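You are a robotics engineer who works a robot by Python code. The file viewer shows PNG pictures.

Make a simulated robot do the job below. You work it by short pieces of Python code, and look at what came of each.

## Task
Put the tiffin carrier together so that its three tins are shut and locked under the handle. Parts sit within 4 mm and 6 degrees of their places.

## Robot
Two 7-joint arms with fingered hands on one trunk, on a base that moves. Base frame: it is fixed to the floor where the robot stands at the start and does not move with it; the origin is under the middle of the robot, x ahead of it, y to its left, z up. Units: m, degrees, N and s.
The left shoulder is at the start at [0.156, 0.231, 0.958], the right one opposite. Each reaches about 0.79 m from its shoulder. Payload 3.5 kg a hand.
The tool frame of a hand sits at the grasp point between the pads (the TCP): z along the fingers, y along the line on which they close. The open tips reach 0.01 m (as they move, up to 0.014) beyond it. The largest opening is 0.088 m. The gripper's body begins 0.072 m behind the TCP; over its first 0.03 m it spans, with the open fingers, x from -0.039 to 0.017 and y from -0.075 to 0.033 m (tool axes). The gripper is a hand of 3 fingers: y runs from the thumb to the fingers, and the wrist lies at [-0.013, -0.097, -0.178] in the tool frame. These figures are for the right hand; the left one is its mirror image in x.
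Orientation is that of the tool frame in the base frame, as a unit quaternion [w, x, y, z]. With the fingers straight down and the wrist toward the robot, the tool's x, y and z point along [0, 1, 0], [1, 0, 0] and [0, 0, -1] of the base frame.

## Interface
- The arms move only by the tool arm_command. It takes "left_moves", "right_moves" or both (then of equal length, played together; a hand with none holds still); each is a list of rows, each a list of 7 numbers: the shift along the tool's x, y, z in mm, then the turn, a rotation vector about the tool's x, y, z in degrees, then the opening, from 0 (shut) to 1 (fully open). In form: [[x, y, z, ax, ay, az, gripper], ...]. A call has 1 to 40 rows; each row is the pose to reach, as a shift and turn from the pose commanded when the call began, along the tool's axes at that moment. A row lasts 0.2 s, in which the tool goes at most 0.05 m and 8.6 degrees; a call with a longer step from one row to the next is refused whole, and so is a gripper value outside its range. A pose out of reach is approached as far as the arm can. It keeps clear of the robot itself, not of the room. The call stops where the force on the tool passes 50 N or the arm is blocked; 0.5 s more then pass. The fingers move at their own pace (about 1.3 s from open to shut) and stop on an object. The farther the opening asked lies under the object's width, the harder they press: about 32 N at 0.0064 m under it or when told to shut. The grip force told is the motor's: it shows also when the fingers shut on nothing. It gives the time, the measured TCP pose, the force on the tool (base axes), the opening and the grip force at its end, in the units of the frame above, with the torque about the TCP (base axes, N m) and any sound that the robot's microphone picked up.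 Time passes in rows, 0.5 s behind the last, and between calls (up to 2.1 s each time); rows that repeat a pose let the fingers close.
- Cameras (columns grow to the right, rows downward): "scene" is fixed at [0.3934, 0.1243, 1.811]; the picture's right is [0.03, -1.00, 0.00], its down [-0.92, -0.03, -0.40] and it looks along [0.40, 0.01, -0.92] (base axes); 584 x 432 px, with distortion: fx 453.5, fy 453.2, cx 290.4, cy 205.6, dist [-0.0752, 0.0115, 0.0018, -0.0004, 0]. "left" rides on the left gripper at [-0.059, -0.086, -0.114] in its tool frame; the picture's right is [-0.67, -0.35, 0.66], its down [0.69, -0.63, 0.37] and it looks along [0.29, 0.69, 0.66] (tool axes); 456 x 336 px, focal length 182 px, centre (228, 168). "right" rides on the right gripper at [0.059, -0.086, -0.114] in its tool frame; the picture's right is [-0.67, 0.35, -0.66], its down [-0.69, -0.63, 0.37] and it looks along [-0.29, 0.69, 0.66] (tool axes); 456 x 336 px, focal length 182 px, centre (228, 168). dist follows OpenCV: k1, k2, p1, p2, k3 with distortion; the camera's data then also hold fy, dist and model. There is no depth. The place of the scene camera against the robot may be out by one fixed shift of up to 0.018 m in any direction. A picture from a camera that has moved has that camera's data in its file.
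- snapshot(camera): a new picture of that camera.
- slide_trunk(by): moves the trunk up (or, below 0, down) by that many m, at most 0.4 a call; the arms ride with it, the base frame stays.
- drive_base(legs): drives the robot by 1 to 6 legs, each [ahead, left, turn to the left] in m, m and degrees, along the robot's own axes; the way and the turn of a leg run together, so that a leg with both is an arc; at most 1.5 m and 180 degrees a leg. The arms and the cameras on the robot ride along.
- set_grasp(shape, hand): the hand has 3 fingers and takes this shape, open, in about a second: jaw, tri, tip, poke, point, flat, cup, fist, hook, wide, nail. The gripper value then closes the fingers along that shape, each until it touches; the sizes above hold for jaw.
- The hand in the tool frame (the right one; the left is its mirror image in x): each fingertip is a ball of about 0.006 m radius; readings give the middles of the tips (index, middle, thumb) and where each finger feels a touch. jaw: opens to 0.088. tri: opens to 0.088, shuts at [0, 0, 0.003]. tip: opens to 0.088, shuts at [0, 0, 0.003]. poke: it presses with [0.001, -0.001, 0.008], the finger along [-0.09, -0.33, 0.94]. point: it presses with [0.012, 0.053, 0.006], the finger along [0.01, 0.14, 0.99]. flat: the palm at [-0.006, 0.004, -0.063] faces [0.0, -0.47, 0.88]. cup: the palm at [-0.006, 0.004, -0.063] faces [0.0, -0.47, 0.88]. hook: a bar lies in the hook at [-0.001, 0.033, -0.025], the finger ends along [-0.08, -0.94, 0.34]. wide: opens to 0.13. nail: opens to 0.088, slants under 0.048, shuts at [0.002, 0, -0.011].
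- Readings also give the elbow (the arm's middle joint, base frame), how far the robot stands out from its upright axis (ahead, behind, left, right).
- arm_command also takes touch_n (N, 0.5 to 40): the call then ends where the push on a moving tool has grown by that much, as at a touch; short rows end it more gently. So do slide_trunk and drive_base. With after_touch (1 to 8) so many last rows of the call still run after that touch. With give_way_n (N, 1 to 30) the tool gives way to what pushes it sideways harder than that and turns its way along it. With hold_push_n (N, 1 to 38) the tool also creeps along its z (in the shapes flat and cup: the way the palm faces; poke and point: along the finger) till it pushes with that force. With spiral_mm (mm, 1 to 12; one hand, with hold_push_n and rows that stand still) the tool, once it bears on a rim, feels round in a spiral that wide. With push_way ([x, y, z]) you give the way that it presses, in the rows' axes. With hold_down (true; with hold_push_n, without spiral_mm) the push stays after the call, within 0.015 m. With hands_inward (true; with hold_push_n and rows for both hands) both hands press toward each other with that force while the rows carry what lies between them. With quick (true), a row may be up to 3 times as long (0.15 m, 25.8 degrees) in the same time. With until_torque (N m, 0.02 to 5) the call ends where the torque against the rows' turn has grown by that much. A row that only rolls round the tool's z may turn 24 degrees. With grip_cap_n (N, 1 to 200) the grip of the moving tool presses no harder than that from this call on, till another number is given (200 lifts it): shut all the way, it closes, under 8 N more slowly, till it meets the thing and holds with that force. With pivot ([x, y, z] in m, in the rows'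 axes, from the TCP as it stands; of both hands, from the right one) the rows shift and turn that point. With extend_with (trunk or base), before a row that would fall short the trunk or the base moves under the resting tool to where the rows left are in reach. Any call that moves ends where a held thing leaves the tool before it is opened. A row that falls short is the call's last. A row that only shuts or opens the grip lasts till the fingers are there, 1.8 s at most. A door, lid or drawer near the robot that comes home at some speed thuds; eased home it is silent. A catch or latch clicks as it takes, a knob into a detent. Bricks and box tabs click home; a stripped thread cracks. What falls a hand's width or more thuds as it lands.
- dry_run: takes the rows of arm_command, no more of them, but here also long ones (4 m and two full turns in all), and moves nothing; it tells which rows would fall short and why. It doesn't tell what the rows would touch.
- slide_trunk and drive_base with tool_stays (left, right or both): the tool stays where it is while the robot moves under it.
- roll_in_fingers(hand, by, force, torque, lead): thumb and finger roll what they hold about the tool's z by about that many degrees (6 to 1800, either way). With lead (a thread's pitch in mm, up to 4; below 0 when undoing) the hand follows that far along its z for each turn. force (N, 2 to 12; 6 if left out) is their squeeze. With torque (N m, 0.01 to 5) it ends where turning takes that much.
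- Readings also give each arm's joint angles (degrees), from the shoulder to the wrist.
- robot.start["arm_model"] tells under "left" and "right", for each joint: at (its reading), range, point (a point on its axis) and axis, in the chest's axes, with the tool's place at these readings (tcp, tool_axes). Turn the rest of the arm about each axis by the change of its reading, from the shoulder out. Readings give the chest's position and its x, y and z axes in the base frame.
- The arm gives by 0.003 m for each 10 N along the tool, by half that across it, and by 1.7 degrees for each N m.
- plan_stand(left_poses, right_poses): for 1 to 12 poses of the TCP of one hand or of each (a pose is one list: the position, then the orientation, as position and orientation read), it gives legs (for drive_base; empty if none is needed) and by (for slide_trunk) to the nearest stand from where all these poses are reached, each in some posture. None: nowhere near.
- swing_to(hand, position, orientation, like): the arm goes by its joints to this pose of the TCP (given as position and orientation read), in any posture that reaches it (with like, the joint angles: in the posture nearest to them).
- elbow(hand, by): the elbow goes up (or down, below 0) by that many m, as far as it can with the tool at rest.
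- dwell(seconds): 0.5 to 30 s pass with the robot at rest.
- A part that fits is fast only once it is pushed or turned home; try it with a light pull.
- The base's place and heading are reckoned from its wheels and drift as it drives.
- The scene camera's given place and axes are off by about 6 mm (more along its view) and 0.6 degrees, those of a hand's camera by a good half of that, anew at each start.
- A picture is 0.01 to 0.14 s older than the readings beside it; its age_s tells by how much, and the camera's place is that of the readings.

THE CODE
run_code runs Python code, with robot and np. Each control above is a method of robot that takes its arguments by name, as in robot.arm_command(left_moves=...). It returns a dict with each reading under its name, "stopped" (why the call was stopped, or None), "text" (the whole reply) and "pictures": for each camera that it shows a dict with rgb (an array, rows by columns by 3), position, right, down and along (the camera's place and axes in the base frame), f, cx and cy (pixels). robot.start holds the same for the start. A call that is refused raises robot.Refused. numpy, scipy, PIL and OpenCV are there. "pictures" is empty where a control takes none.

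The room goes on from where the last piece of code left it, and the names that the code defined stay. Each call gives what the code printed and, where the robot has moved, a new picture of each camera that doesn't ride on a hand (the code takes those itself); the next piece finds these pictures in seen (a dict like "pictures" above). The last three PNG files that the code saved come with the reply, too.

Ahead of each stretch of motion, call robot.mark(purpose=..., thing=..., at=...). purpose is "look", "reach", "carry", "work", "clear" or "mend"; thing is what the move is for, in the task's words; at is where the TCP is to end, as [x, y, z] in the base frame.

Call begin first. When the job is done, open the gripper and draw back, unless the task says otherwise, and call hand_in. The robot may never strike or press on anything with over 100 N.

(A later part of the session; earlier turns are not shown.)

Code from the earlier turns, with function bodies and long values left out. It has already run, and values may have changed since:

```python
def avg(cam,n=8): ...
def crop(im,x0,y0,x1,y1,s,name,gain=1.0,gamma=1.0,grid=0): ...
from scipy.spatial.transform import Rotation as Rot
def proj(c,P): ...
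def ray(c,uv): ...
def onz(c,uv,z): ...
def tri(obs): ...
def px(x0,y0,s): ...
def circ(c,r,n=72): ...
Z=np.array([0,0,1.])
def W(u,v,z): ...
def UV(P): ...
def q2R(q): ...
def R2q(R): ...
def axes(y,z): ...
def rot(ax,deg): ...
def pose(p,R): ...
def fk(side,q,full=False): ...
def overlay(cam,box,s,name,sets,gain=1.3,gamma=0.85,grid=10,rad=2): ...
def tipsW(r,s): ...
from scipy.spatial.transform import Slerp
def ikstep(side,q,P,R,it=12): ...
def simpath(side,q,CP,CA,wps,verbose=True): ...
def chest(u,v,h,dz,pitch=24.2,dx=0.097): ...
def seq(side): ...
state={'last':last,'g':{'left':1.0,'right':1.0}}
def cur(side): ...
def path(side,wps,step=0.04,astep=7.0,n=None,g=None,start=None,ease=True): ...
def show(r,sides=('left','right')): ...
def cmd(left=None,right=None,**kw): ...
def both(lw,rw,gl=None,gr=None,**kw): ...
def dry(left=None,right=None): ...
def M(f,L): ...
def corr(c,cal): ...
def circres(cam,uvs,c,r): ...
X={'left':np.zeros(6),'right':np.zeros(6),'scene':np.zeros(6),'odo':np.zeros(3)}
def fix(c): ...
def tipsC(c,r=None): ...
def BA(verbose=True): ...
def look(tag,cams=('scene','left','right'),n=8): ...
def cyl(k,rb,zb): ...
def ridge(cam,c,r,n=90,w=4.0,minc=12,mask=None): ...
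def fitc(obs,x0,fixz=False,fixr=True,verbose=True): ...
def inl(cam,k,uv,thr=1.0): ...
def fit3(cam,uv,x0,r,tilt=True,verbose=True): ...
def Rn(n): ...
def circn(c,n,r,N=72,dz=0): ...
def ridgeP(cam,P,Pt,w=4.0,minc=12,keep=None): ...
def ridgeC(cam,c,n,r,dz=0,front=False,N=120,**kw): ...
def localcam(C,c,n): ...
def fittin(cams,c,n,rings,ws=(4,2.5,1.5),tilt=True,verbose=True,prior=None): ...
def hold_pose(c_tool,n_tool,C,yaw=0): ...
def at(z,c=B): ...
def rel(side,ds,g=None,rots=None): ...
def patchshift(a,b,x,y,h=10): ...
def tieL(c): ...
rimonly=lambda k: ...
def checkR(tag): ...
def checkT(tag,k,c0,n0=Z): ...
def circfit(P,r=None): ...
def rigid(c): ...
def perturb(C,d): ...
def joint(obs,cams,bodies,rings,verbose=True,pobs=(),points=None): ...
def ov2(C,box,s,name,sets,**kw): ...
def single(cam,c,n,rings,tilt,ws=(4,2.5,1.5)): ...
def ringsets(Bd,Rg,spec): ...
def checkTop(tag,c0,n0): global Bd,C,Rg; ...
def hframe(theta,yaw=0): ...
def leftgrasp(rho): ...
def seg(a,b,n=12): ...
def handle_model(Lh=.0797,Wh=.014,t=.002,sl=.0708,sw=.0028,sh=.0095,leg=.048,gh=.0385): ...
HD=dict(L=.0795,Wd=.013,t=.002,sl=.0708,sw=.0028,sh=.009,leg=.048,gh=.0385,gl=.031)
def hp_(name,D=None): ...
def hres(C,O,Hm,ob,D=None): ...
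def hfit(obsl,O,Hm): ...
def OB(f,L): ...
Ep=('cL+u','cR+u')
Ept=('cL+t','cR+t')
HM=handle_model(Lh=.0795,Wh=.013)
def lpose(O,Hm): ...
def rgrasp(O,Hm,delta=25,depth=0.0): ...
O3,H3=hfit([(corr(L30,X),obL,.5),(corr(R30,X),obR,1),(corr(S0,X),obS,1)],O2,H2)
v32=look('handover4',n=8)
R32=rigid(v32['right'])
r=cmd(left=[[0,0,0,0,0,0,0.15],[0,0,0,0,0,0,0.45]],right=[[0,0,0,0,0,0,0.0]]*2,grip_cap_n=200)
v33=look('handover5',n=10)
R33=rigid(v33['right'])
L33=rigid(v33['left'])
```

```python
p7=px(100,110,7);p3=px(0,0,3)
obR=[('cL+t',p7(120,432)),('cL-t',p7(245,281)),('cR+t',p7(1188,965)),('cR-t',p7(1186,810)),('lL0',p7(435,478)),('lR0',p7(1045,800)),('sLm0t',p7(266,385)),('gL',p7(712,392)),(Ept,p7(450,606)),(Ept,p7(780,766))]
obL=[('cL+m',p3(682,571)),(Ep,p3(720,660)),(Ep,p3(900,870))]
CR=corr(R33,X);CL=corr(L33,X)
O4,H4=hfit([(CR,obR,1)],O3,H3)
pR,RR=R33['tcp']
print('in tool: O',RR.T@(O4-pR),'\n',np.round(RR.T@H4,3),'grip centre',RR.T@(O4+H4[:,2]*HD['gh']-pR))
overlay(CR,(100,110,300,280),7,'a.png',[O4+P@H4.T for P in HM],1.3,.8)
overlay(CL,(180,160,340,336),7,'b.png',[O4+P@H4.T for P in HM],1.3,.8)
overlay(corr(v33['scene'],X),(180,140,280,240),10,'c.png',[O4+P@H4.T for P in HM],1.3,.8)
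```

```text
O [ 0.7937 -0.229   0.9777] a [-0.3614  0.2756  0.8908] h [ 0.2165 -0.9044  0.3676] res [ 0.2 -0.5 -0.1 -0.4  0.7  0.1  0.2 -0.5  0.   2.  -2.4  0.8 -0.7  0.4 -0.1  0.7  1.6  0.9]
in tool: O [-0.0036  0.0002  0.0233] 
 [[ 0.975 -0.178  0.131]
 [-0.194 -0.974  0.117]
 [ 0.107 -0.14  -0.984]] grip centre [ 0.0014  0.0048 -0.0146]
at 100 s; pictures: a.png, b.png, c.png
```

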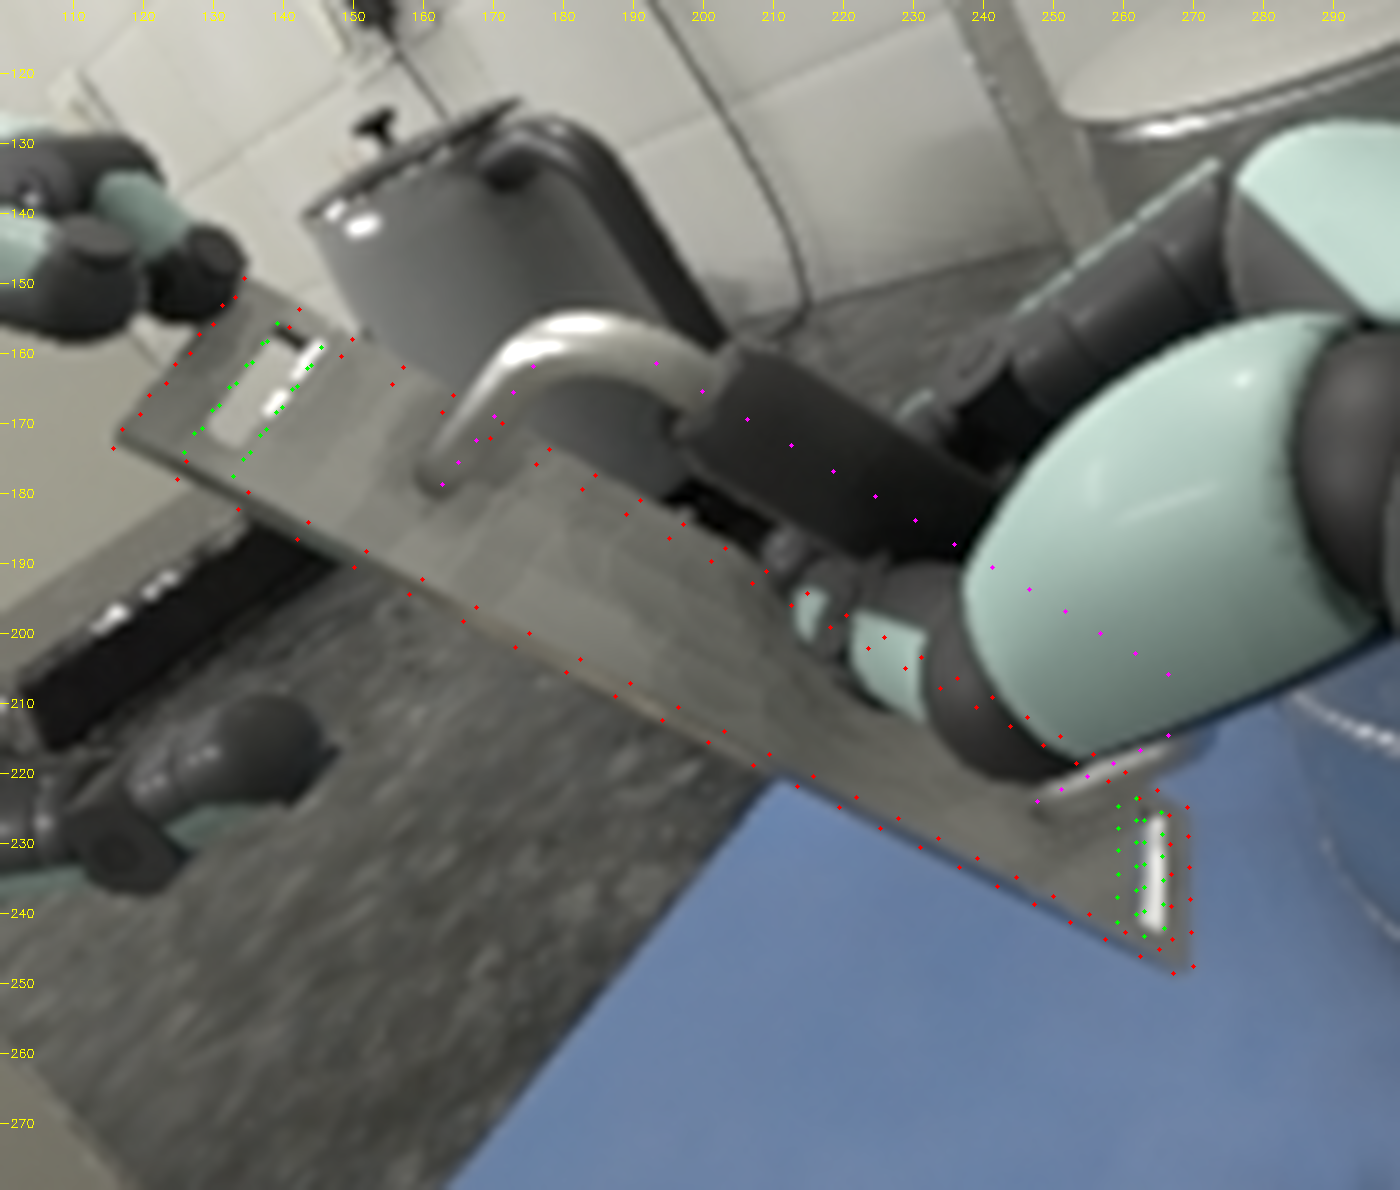

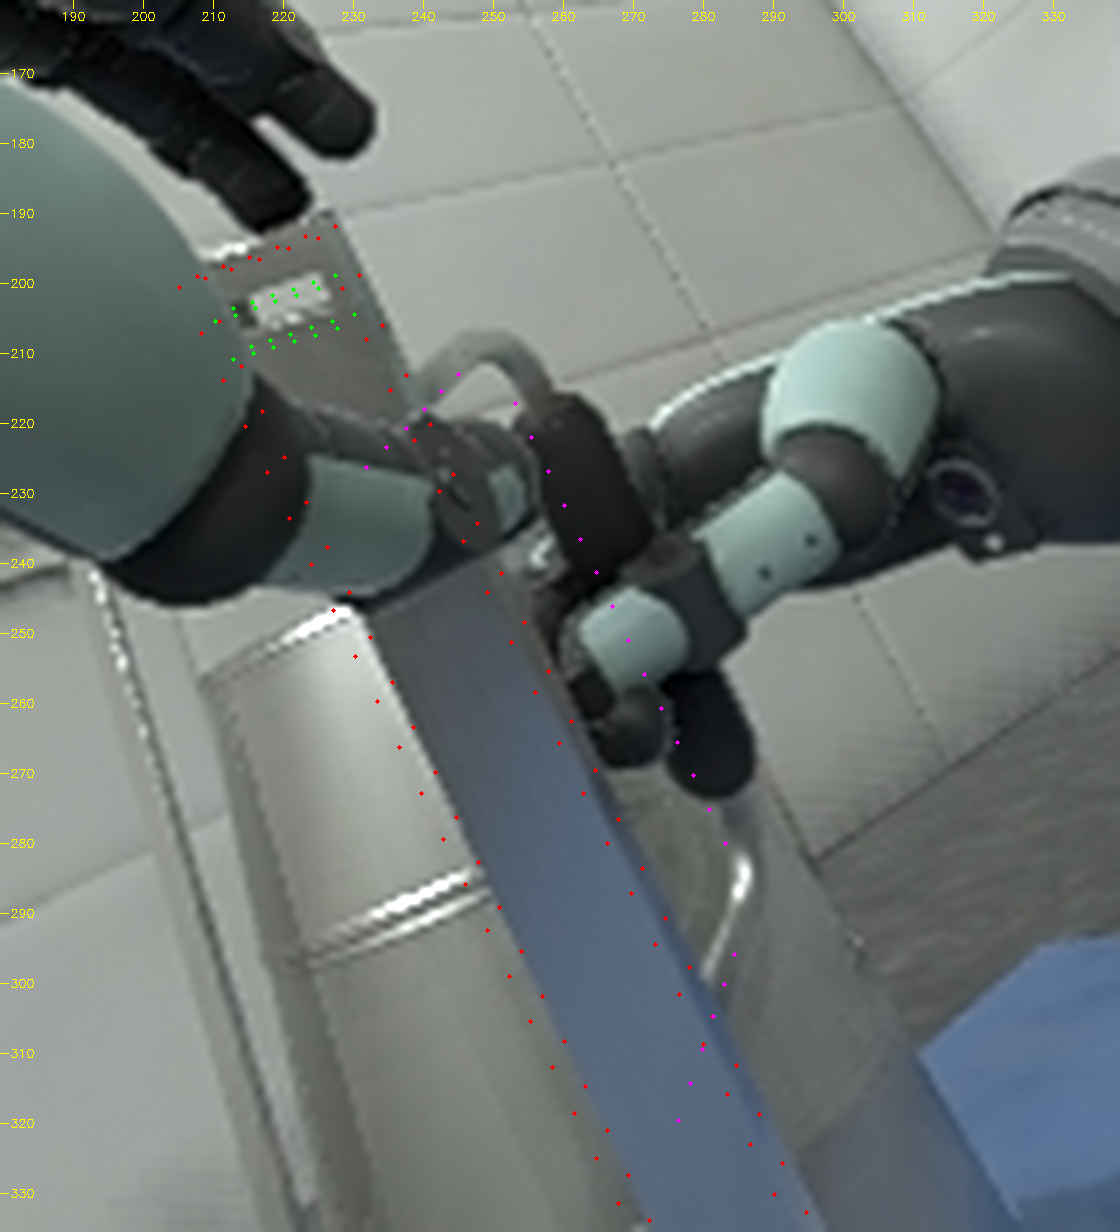

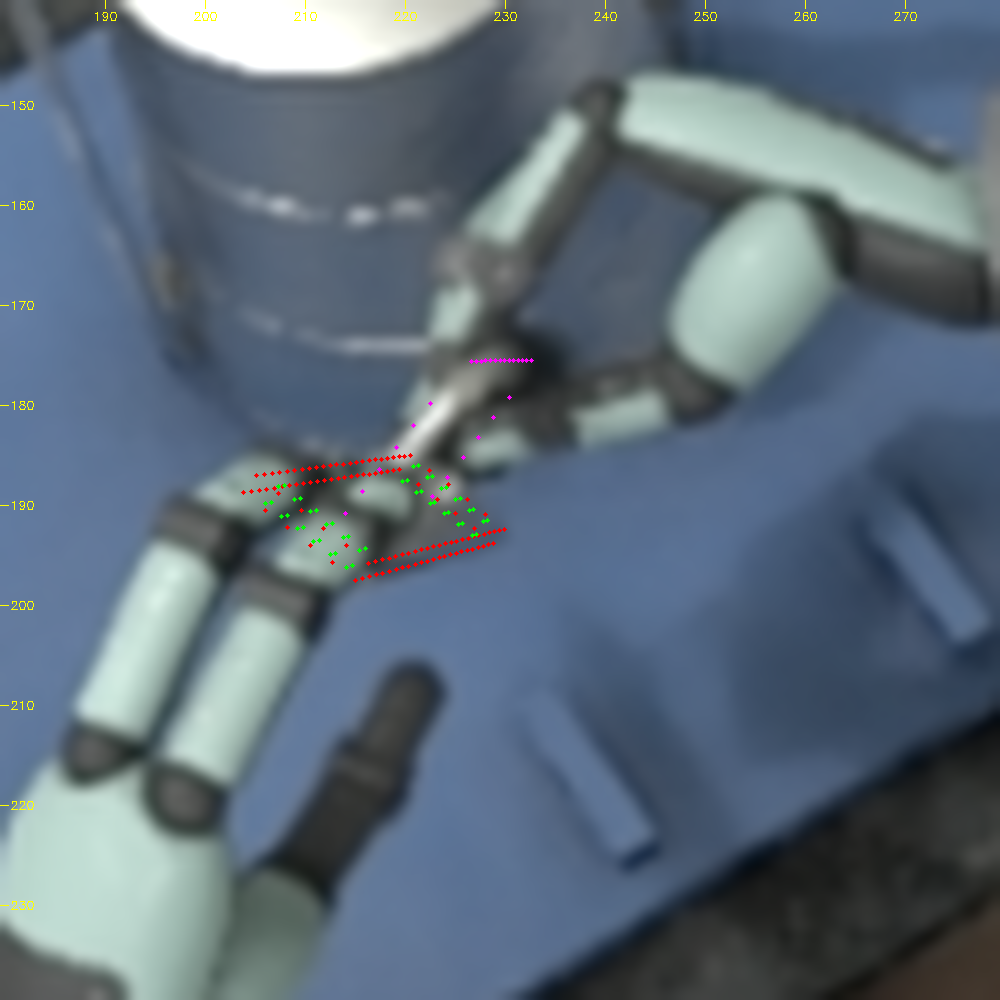

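```python
Oh=RR.T@(O4-pR);Ah=RR.T@H4
def tool_for(O,Hm): R=Hm@Ah.T;return O-R@Oh,R
Hf=hframe(0,0.4)
Pf,Rf_=tool_for(W(0.912,-0.293,1.066),Hf)
print(UV(Pf),'x',UV(Rf_[:,0]),'y',UV(Rf_[:,1]),'z',UV(Rf_[:,2]),np.degrees(Rot.from_matrix(Rf_@RR.T).magnitude()))
slp=Slerp([0,1],Rot.from_matrix([H4,Hf]))
rw=[tool_for(W(0.797,-0.262,1.045),slp(.5).as_matrix()),tool_for(W(0.845,-0.290,1.085),slp(.92).as_matrix()),(Pf,Rf_)]
rrows=path('right',rw,step=.03,astep=6)
pL,RL=cur('left')
RLn=rot(Z,28)@RL
camoff=RLn@np.array([-.059,-.086,-.114])
PLn=W(0.745,-0.125,1.042)-camoff;print('left TCP',UV(PLn))
lw=[(pL-0.055*RL[:,2]+0.008*Z,RL),(W(0.79,-0.115,1.07),rot(Z,16)@RL),(PLn,RLn)]
lrows=path('left',lw,step=.025,astep=6)
print(len(lrows),len(rrows))
r_=state['last'];CP=np.array(r_['chest position']);CA=np.array(r_['chest axes']).T
simpath('right',np.array(r_['right_joint angles']),CP,CA,[(str(i),P,R) for i,(P,R) in enumerate(rw)])
simpath('left',np.array(r_['left_joint angles']),CP,CA,[(str(i),P,R) for i,(P,R) in enumerate(lw)])
hold=[[0,0,0,0,0,0,0]]*4
RRows=hold+rrows;LRows=lrows+[lrows[-1]]*(len(RRows)-len(lrows))
dry(LRows,RRows)
def rowpose(side,row):
    p,R=cur(side);return p+R@np.array(row[:3])/1000,R@Rot.from_rotvec(np.radians(row[3:6])).as_matrix()
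allH=np.vstack(HM)
ups=np.vstack([seg(W(.912,v,.86),W(.912,v,1.044),40) for v in(-.2225,-.3635)])
for lr,rr in zip(LRows,RRows):
    p,R=rowpose('right',rr);Pw=p+(Oh+allH@Ah.T)@R.T
    uvz=np.array([UV(x) for x in Pw]);rad=np.hypot(uvz[:,0]-.912,uvz[:,1]+.292)
    dst=np.hypot(np.maximum(rad-.055,0),np.maximum(uvz[:,2]-1.015,0)).min()
    du=np.linalg.norm(Pw[:,None]-ups[None],axis=2).min()
    pl,Rl=rowpose('left',lr);tl=pl+np.array(r_['left_fingertips'])@Rl.T
    print(UV(p),'stack %.3f upr %.3f lefttips %.3f'%(dst,du,np.linalg.norm(Pw[:,None]-tl[None],axis=2).min()))
c=dict(L33);c['tcp']=(PLn,RLn);c=rigid(c);print(proj(c,[W(.912,-.2225,1.044),W(.912,-.3635,1.044),W(.912,-.293,1.075)]))
```

```text
[ 0.9092 -0.2919  1.0894] x [0.1712 0.9765 0.1312] y [ 0.9754 -0.1867  0.1171] z [ 0.1388  0.1079 -0.9844] 73.89168643527483
left TCP [ 0.8925 -0.1409  1.085 ]
12 16
  0        err 0mm 0.0deg q [  80   75  -50  132 -135   64  -96] elbow [ 0.6  -0.67  1.14]
  1        err 0mm 0.0deg q [ 113   64  -72  115 -137   96 -116] elbow [ 0.64 -0.6   1.24]
  2        err 0mm 0.0deg q [ 116   57  -81  100 -138   91 -121] elbow [ 0.66 -0.56  1.24]
  0        err 0mm 0.0deg q [ 43  64 -49 138 -64 -29 150] elbow [0.54 0.28 1.  ]
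  1        err 0mm 0.0deg q [ 42  67 -43 136 -45 -38 138] elbow [0.53 0.29 1.01]
  2        err 0mm 0.0deg q [ 56  53 -48 119 -30 -46 123] elbow [0.6  0.22 0.99]
every row is in reach
left fingertips at the last pose, as now bent (base frame): [[0.813, 0.415, 1.11], [0.811, 0.429, 1.107], [0.798, 0.41, 1.059]]
right fingertips at the last pose, as now bent (base frame): [[0.907, 0.307, 1.088], [0.907, 0.291, 1.089], [0.905, 0.3, 1.09]]
[ 0.7958 -0.2508  0.9865] stack 0.034 upr 0.081 lefttips 0.013
[ 0.7958 -0.2508  0.9865] stack 0.034 upr 0.081 lefttips 0.031
[ 0.7958 -0.2508  0.9865] stack 0.034 upr 0.081 lefttips 0.050
[ 0.7958 -0.2508  0.9865] stack 0.034 upr 0.081 lefttips 0.059
[ 0.7946 -0.2525  0.9915] stack 0.033 upr 0.084 lefttips 0.066
[ 0.7925 -0.2561  1.002 ] stack 0.031 upr 0.090 lefttips 0.077
[ 0.7908 -0.2607  1.0154] stack 0.030 upr 0.098 lefttips 0.086
[ 0.7903 -0.2648  1.0281] stack 0.030 upr 0.105 lefttips 0.092
[ 0.7907 -0.2685  1.0401] stack 0.031 upr 0.106 lefttips 0.098
[ 0.7921 -0.2716  1.0513] stack 0.032 upr 0.100 lefttips 0.104
[ 0.7944 -0.2742  1.0617] stack 0.034 upr 0.095 lefttips 0.108
[ 0.7978 -0.2764  1.0718] stack 0.035 upr 0.090 lefttips 0.108
[ 0.8034 -0.279   1.0826] stack 0.038 upr 0.083 lefttips 0.102
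[ 0.8113 -0.2819  1.0931] stack 0.045 upr 0.076 lefttips 0.096
[ 0.8212 -0.2852  1.1017] stack 0.054 upr 0.069 lefttips 0.090
[ 0.833  -0.2887  1.1071] stack 0.062 upr 0.063 lefttips 0.084
[ 0.8473 -0.2922  1.1079] stack 0.064 upr 0.056 lefttips 0.078
[ 0.8729 -0.2929  1.1018] stack 0.059 upr 0.036 lefttips 0.073
[ 0.8973 -0.2922  1.0937] stack 0.053 upr 0.024 lefttips 0.072
[ 0.9092 -0.2919  1.0894] stack 0.049 upr 0.020 lefttips 0.072
[[337.6809 214.9702]
 [456.1182 158.8413]
 [375.7459 159.4648]]
at 100 s; pictures: scene
```

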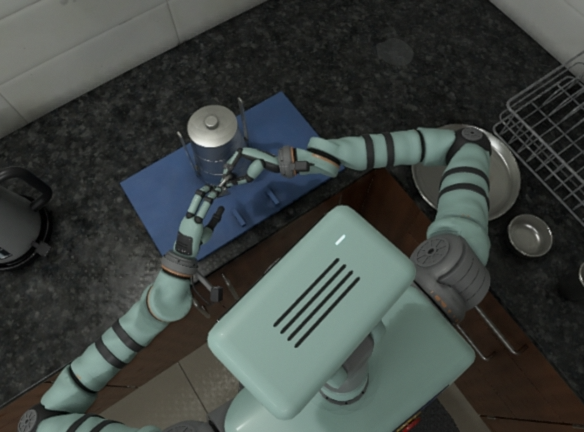

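```python
RLn=rot(Z,19)@RL
PLn=W(0.737,-0.108,1.042)-RLn@np.array([-.059,-.086,-.114]);print('left TCP',UV(PLn))
lw=[(pL-0.055*RL[:,2]+0.008*Z,RL),(W(0.785,-0.125,1.07),rot(Z,11)@RL),(PLn,RLn)]
lrows=path('left',lw,step=.025,astep=6)
c=dict(L33);c['tcp']=(PLn,RLn);c=rigid(c);print(proj(c,[W(.912,-.2225,1.044),W(.912,-.3635,1.044),W(.912,-.293,1.075)]))
RRows=hold+rrows;LRows=lrows+[lrows[-1]]*(len(RRows)-len(lrows))
robot.mark(purpose='carry',thing='handle',at=[float(x) for x in Pf])
cmd(left=LRows,right=RRows)
print(state['last']['right_touch'])
v34=look('v34');R34=rigid(v34['right']);L34=rigid(v34['left'])
def hnow(): 
    p,R=cur('right');return p+R@Oh,R@Ah
O5,H5=hnow()
UP=[W(.912,-.2225,1.044),W(.913,-.3635,1.044)]
overlay(corr(R34,X),(100,110,300,280),7,'a.png',[O5+P@H5.T for P in HM]+[np.array(UP)],1.3,.8)
overlay(corr(L34,X),(280,90,456,270),7,'b.png',[O5+P@H5.T for P in HM]+[np.array(UP)],1.3,.8)
overlay(corr(v34['scene'],X),(150,60,280,170),10,'c.png',[O5+P@H5.T for P in HM]+[np.array(UP)],1.3,.8)
```

```text
left TCP [ 0.8802 -0.1468  1.085 ]
[[316.2356 225.3002]
 [407.6363 182.0824]
 [347.3364 178.2012]]
t 105.3 stopped: None
left uvz [ 0.8792 -0.1475  1.0842] y [ 0.3043 -0.0476  0.9514] z [ 0.6838 -0.6844 -0.253 ] F [-0.  -0.2 -0.2] T [ 0.01 -0.01 -0.03] gap 0.0404 grip 0.0
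    q [60.0, 58.6, -52.7, 119.6, -39.6, -39.4, 137.2] elbow [0.6  0.25 1.02] tips [[-0.005, 0.0259, 0.0046], [0.01, 0.0269, 0.0032], [-0.0008, -0.0255, 0.0017]]
right uvz [ 0.9088 -0.295   1.0891] y [ 0.974  -0.1923  0.1194] z [ 0.1418  0.1072 -0.9841] F [ 0.2  0.5 -0.7] T [0.01 0.   0.  ] gap 0.0 grip 31.7
    q [112.4, 57.3, -76.4, 101.8, -141.6, 95.8, -122.7] elbow [ 0.66 -0.57  1.23] tips [[0.0052, 0.0004, 0.0028], [-0.0091, -0.005, -0.0006], [0.0003, -0.0012, -0.0009]]
  >> right_touch: [[0.0056, 0.0073, -0.0189], -, [0.0008, -0.007, -0.0173]]
  >> left joints allow a turn about the tool's z of: [40.0, -120.0]
  >> right joints allow a turn about the tool's z of: [120.0, -50.0]
[[0.0056, 0.0073, -0.0189], None, [0.0008, -0.007, -0.0173]]
at 105 s; pictures: scene, a.png, b.png, c.png
```

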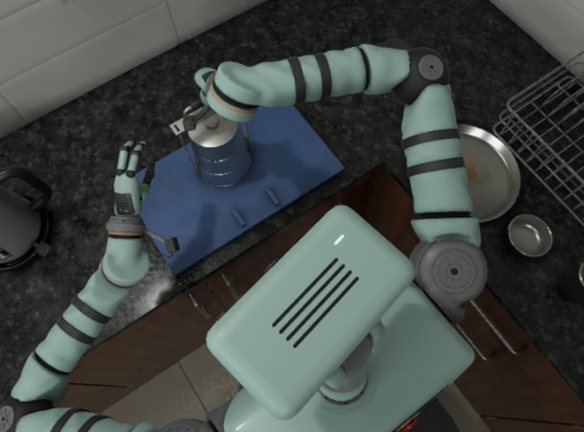

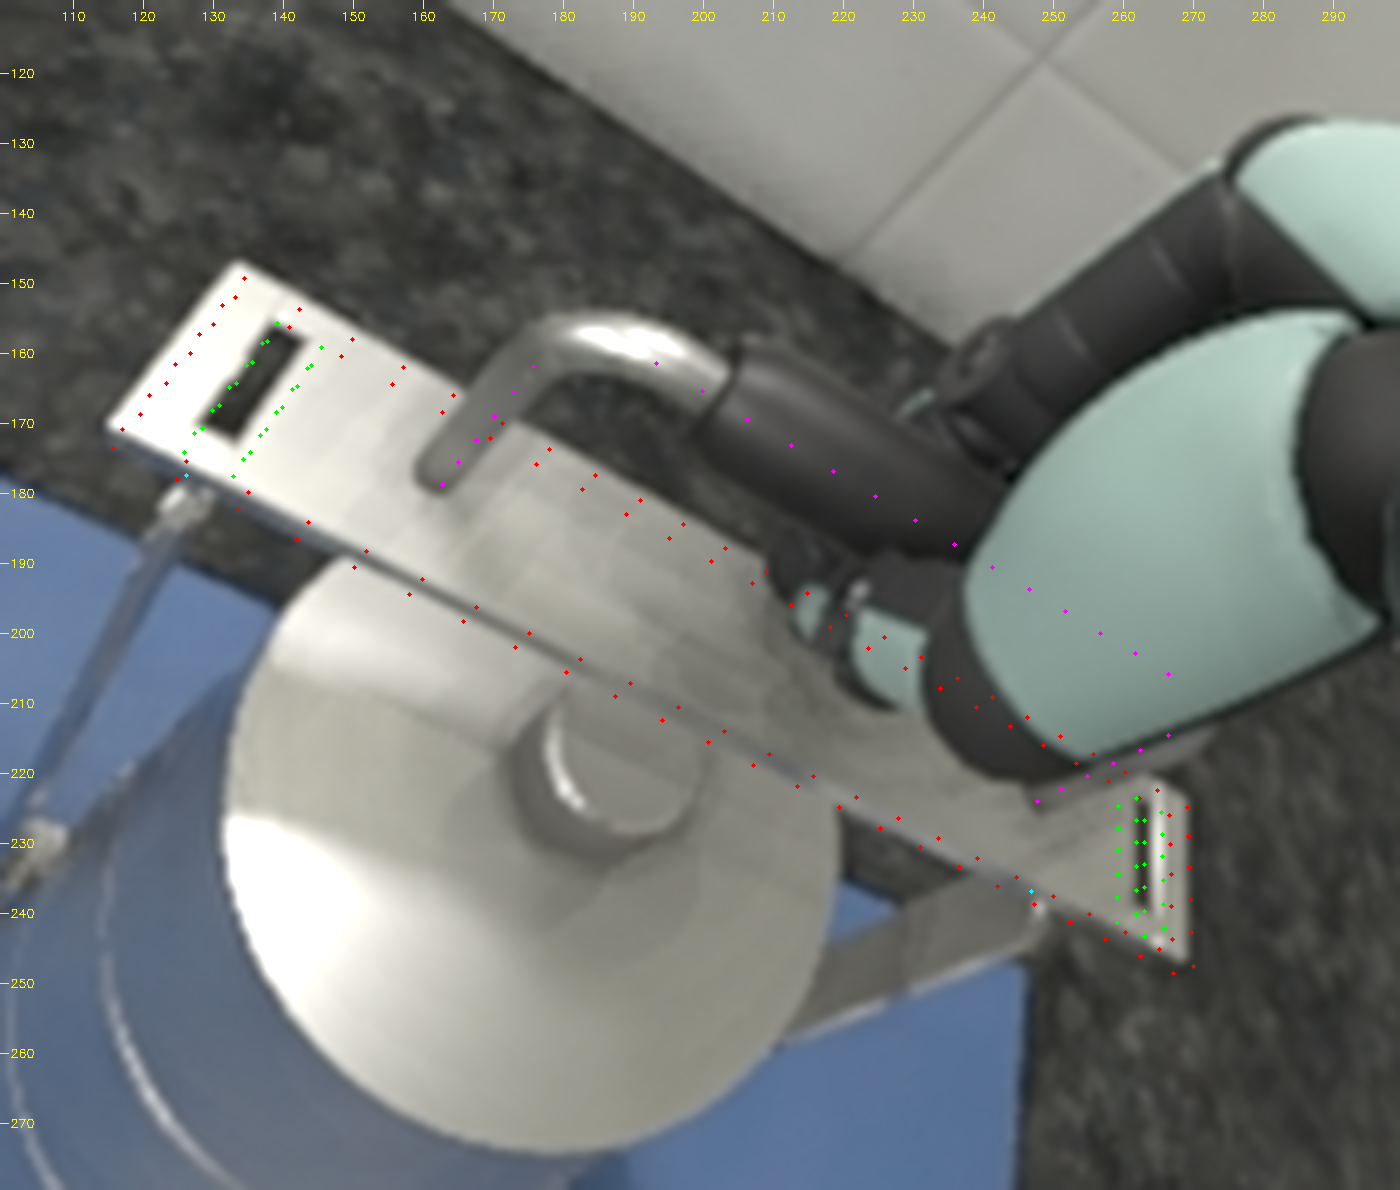

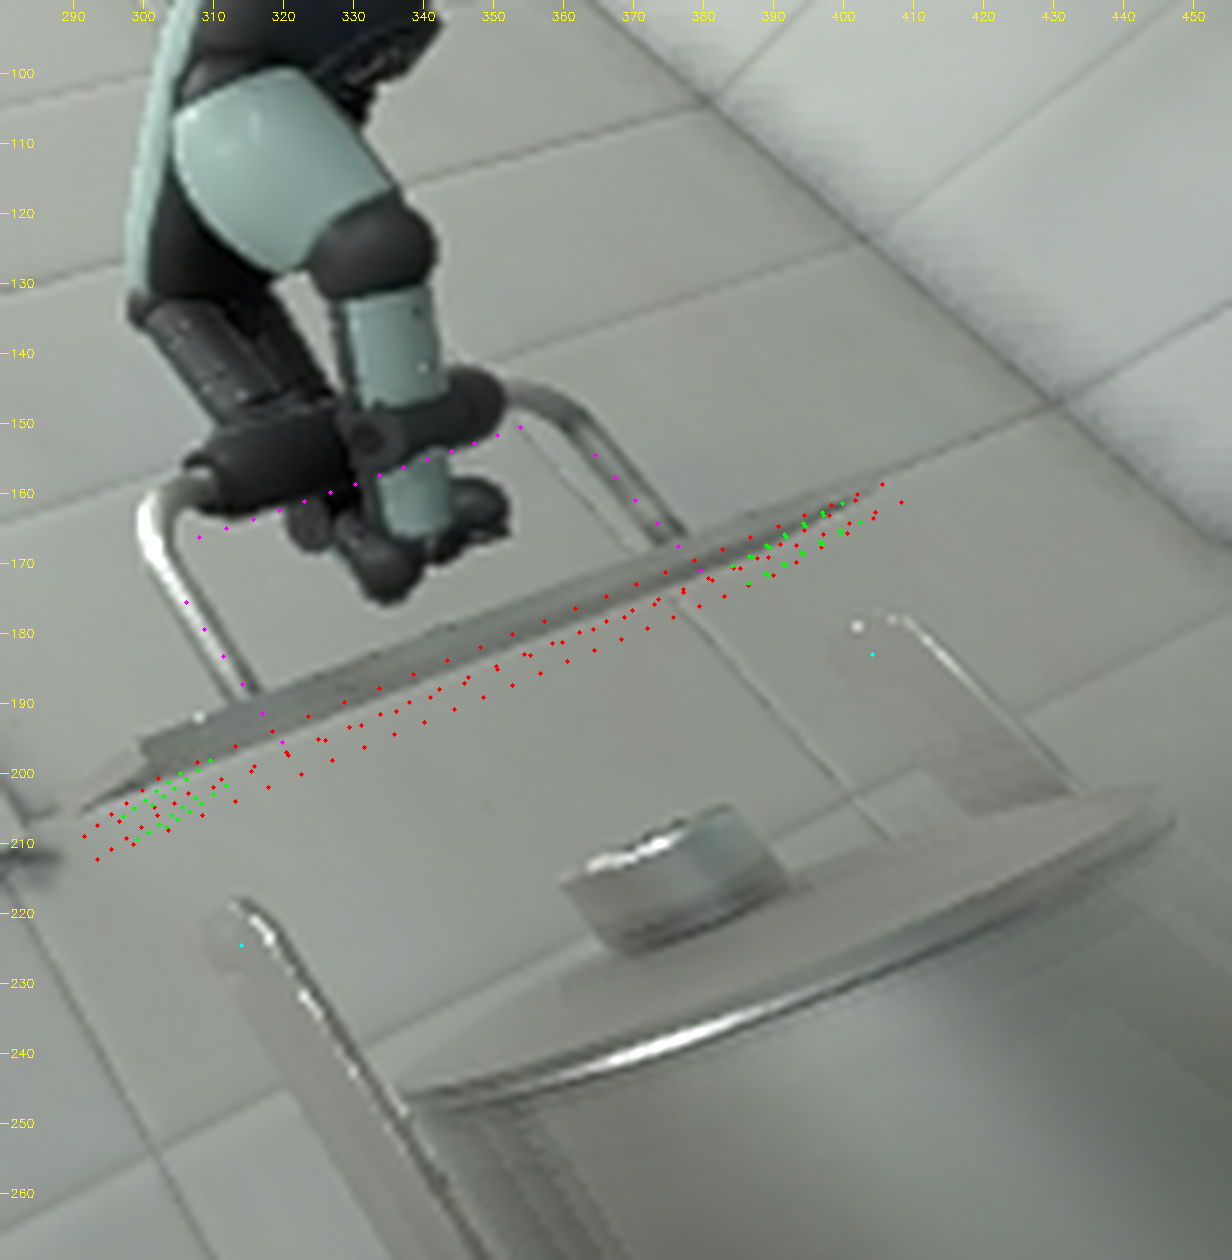

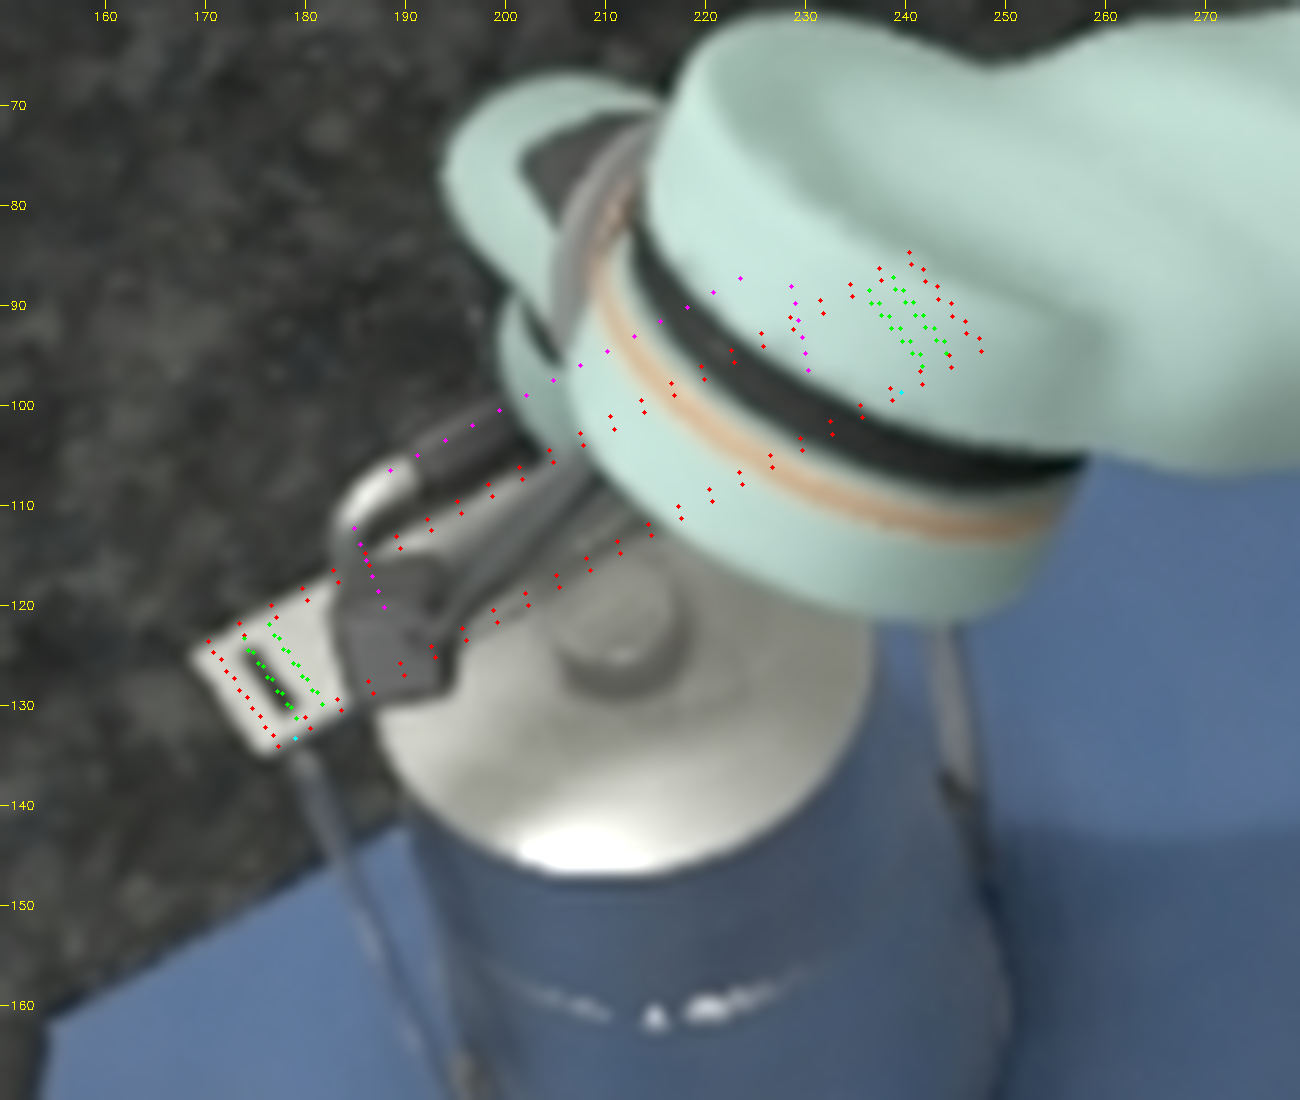

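```python
v34b=look('v34b',n=24)
def stretch(im,x0,y0,x1,y1,s,name,lo,hi,grid=5):
    a=np.clip((im.astype(np.float32)-lo)/(hi-lo)*255,0,255);return crop(a,x0,y0,x1,y1,s,name,1,1,grid)
R34=rigid(v34b['right']);L34=rigid(v34b['left']);S34=v34b['scene']
crop(R34['rgb'],90,140,170,240,13,'a.png',1.0,1.0,5)
crop(R34['rgb'],205,205,285,270,16,'b.png',1.4,1.0,5)
stretch(L34['rgb'],285,135,456,280,8,'c.png',70,160,10)
```

```text
at 105 s; pictures: a.png, b.png, c.png
```

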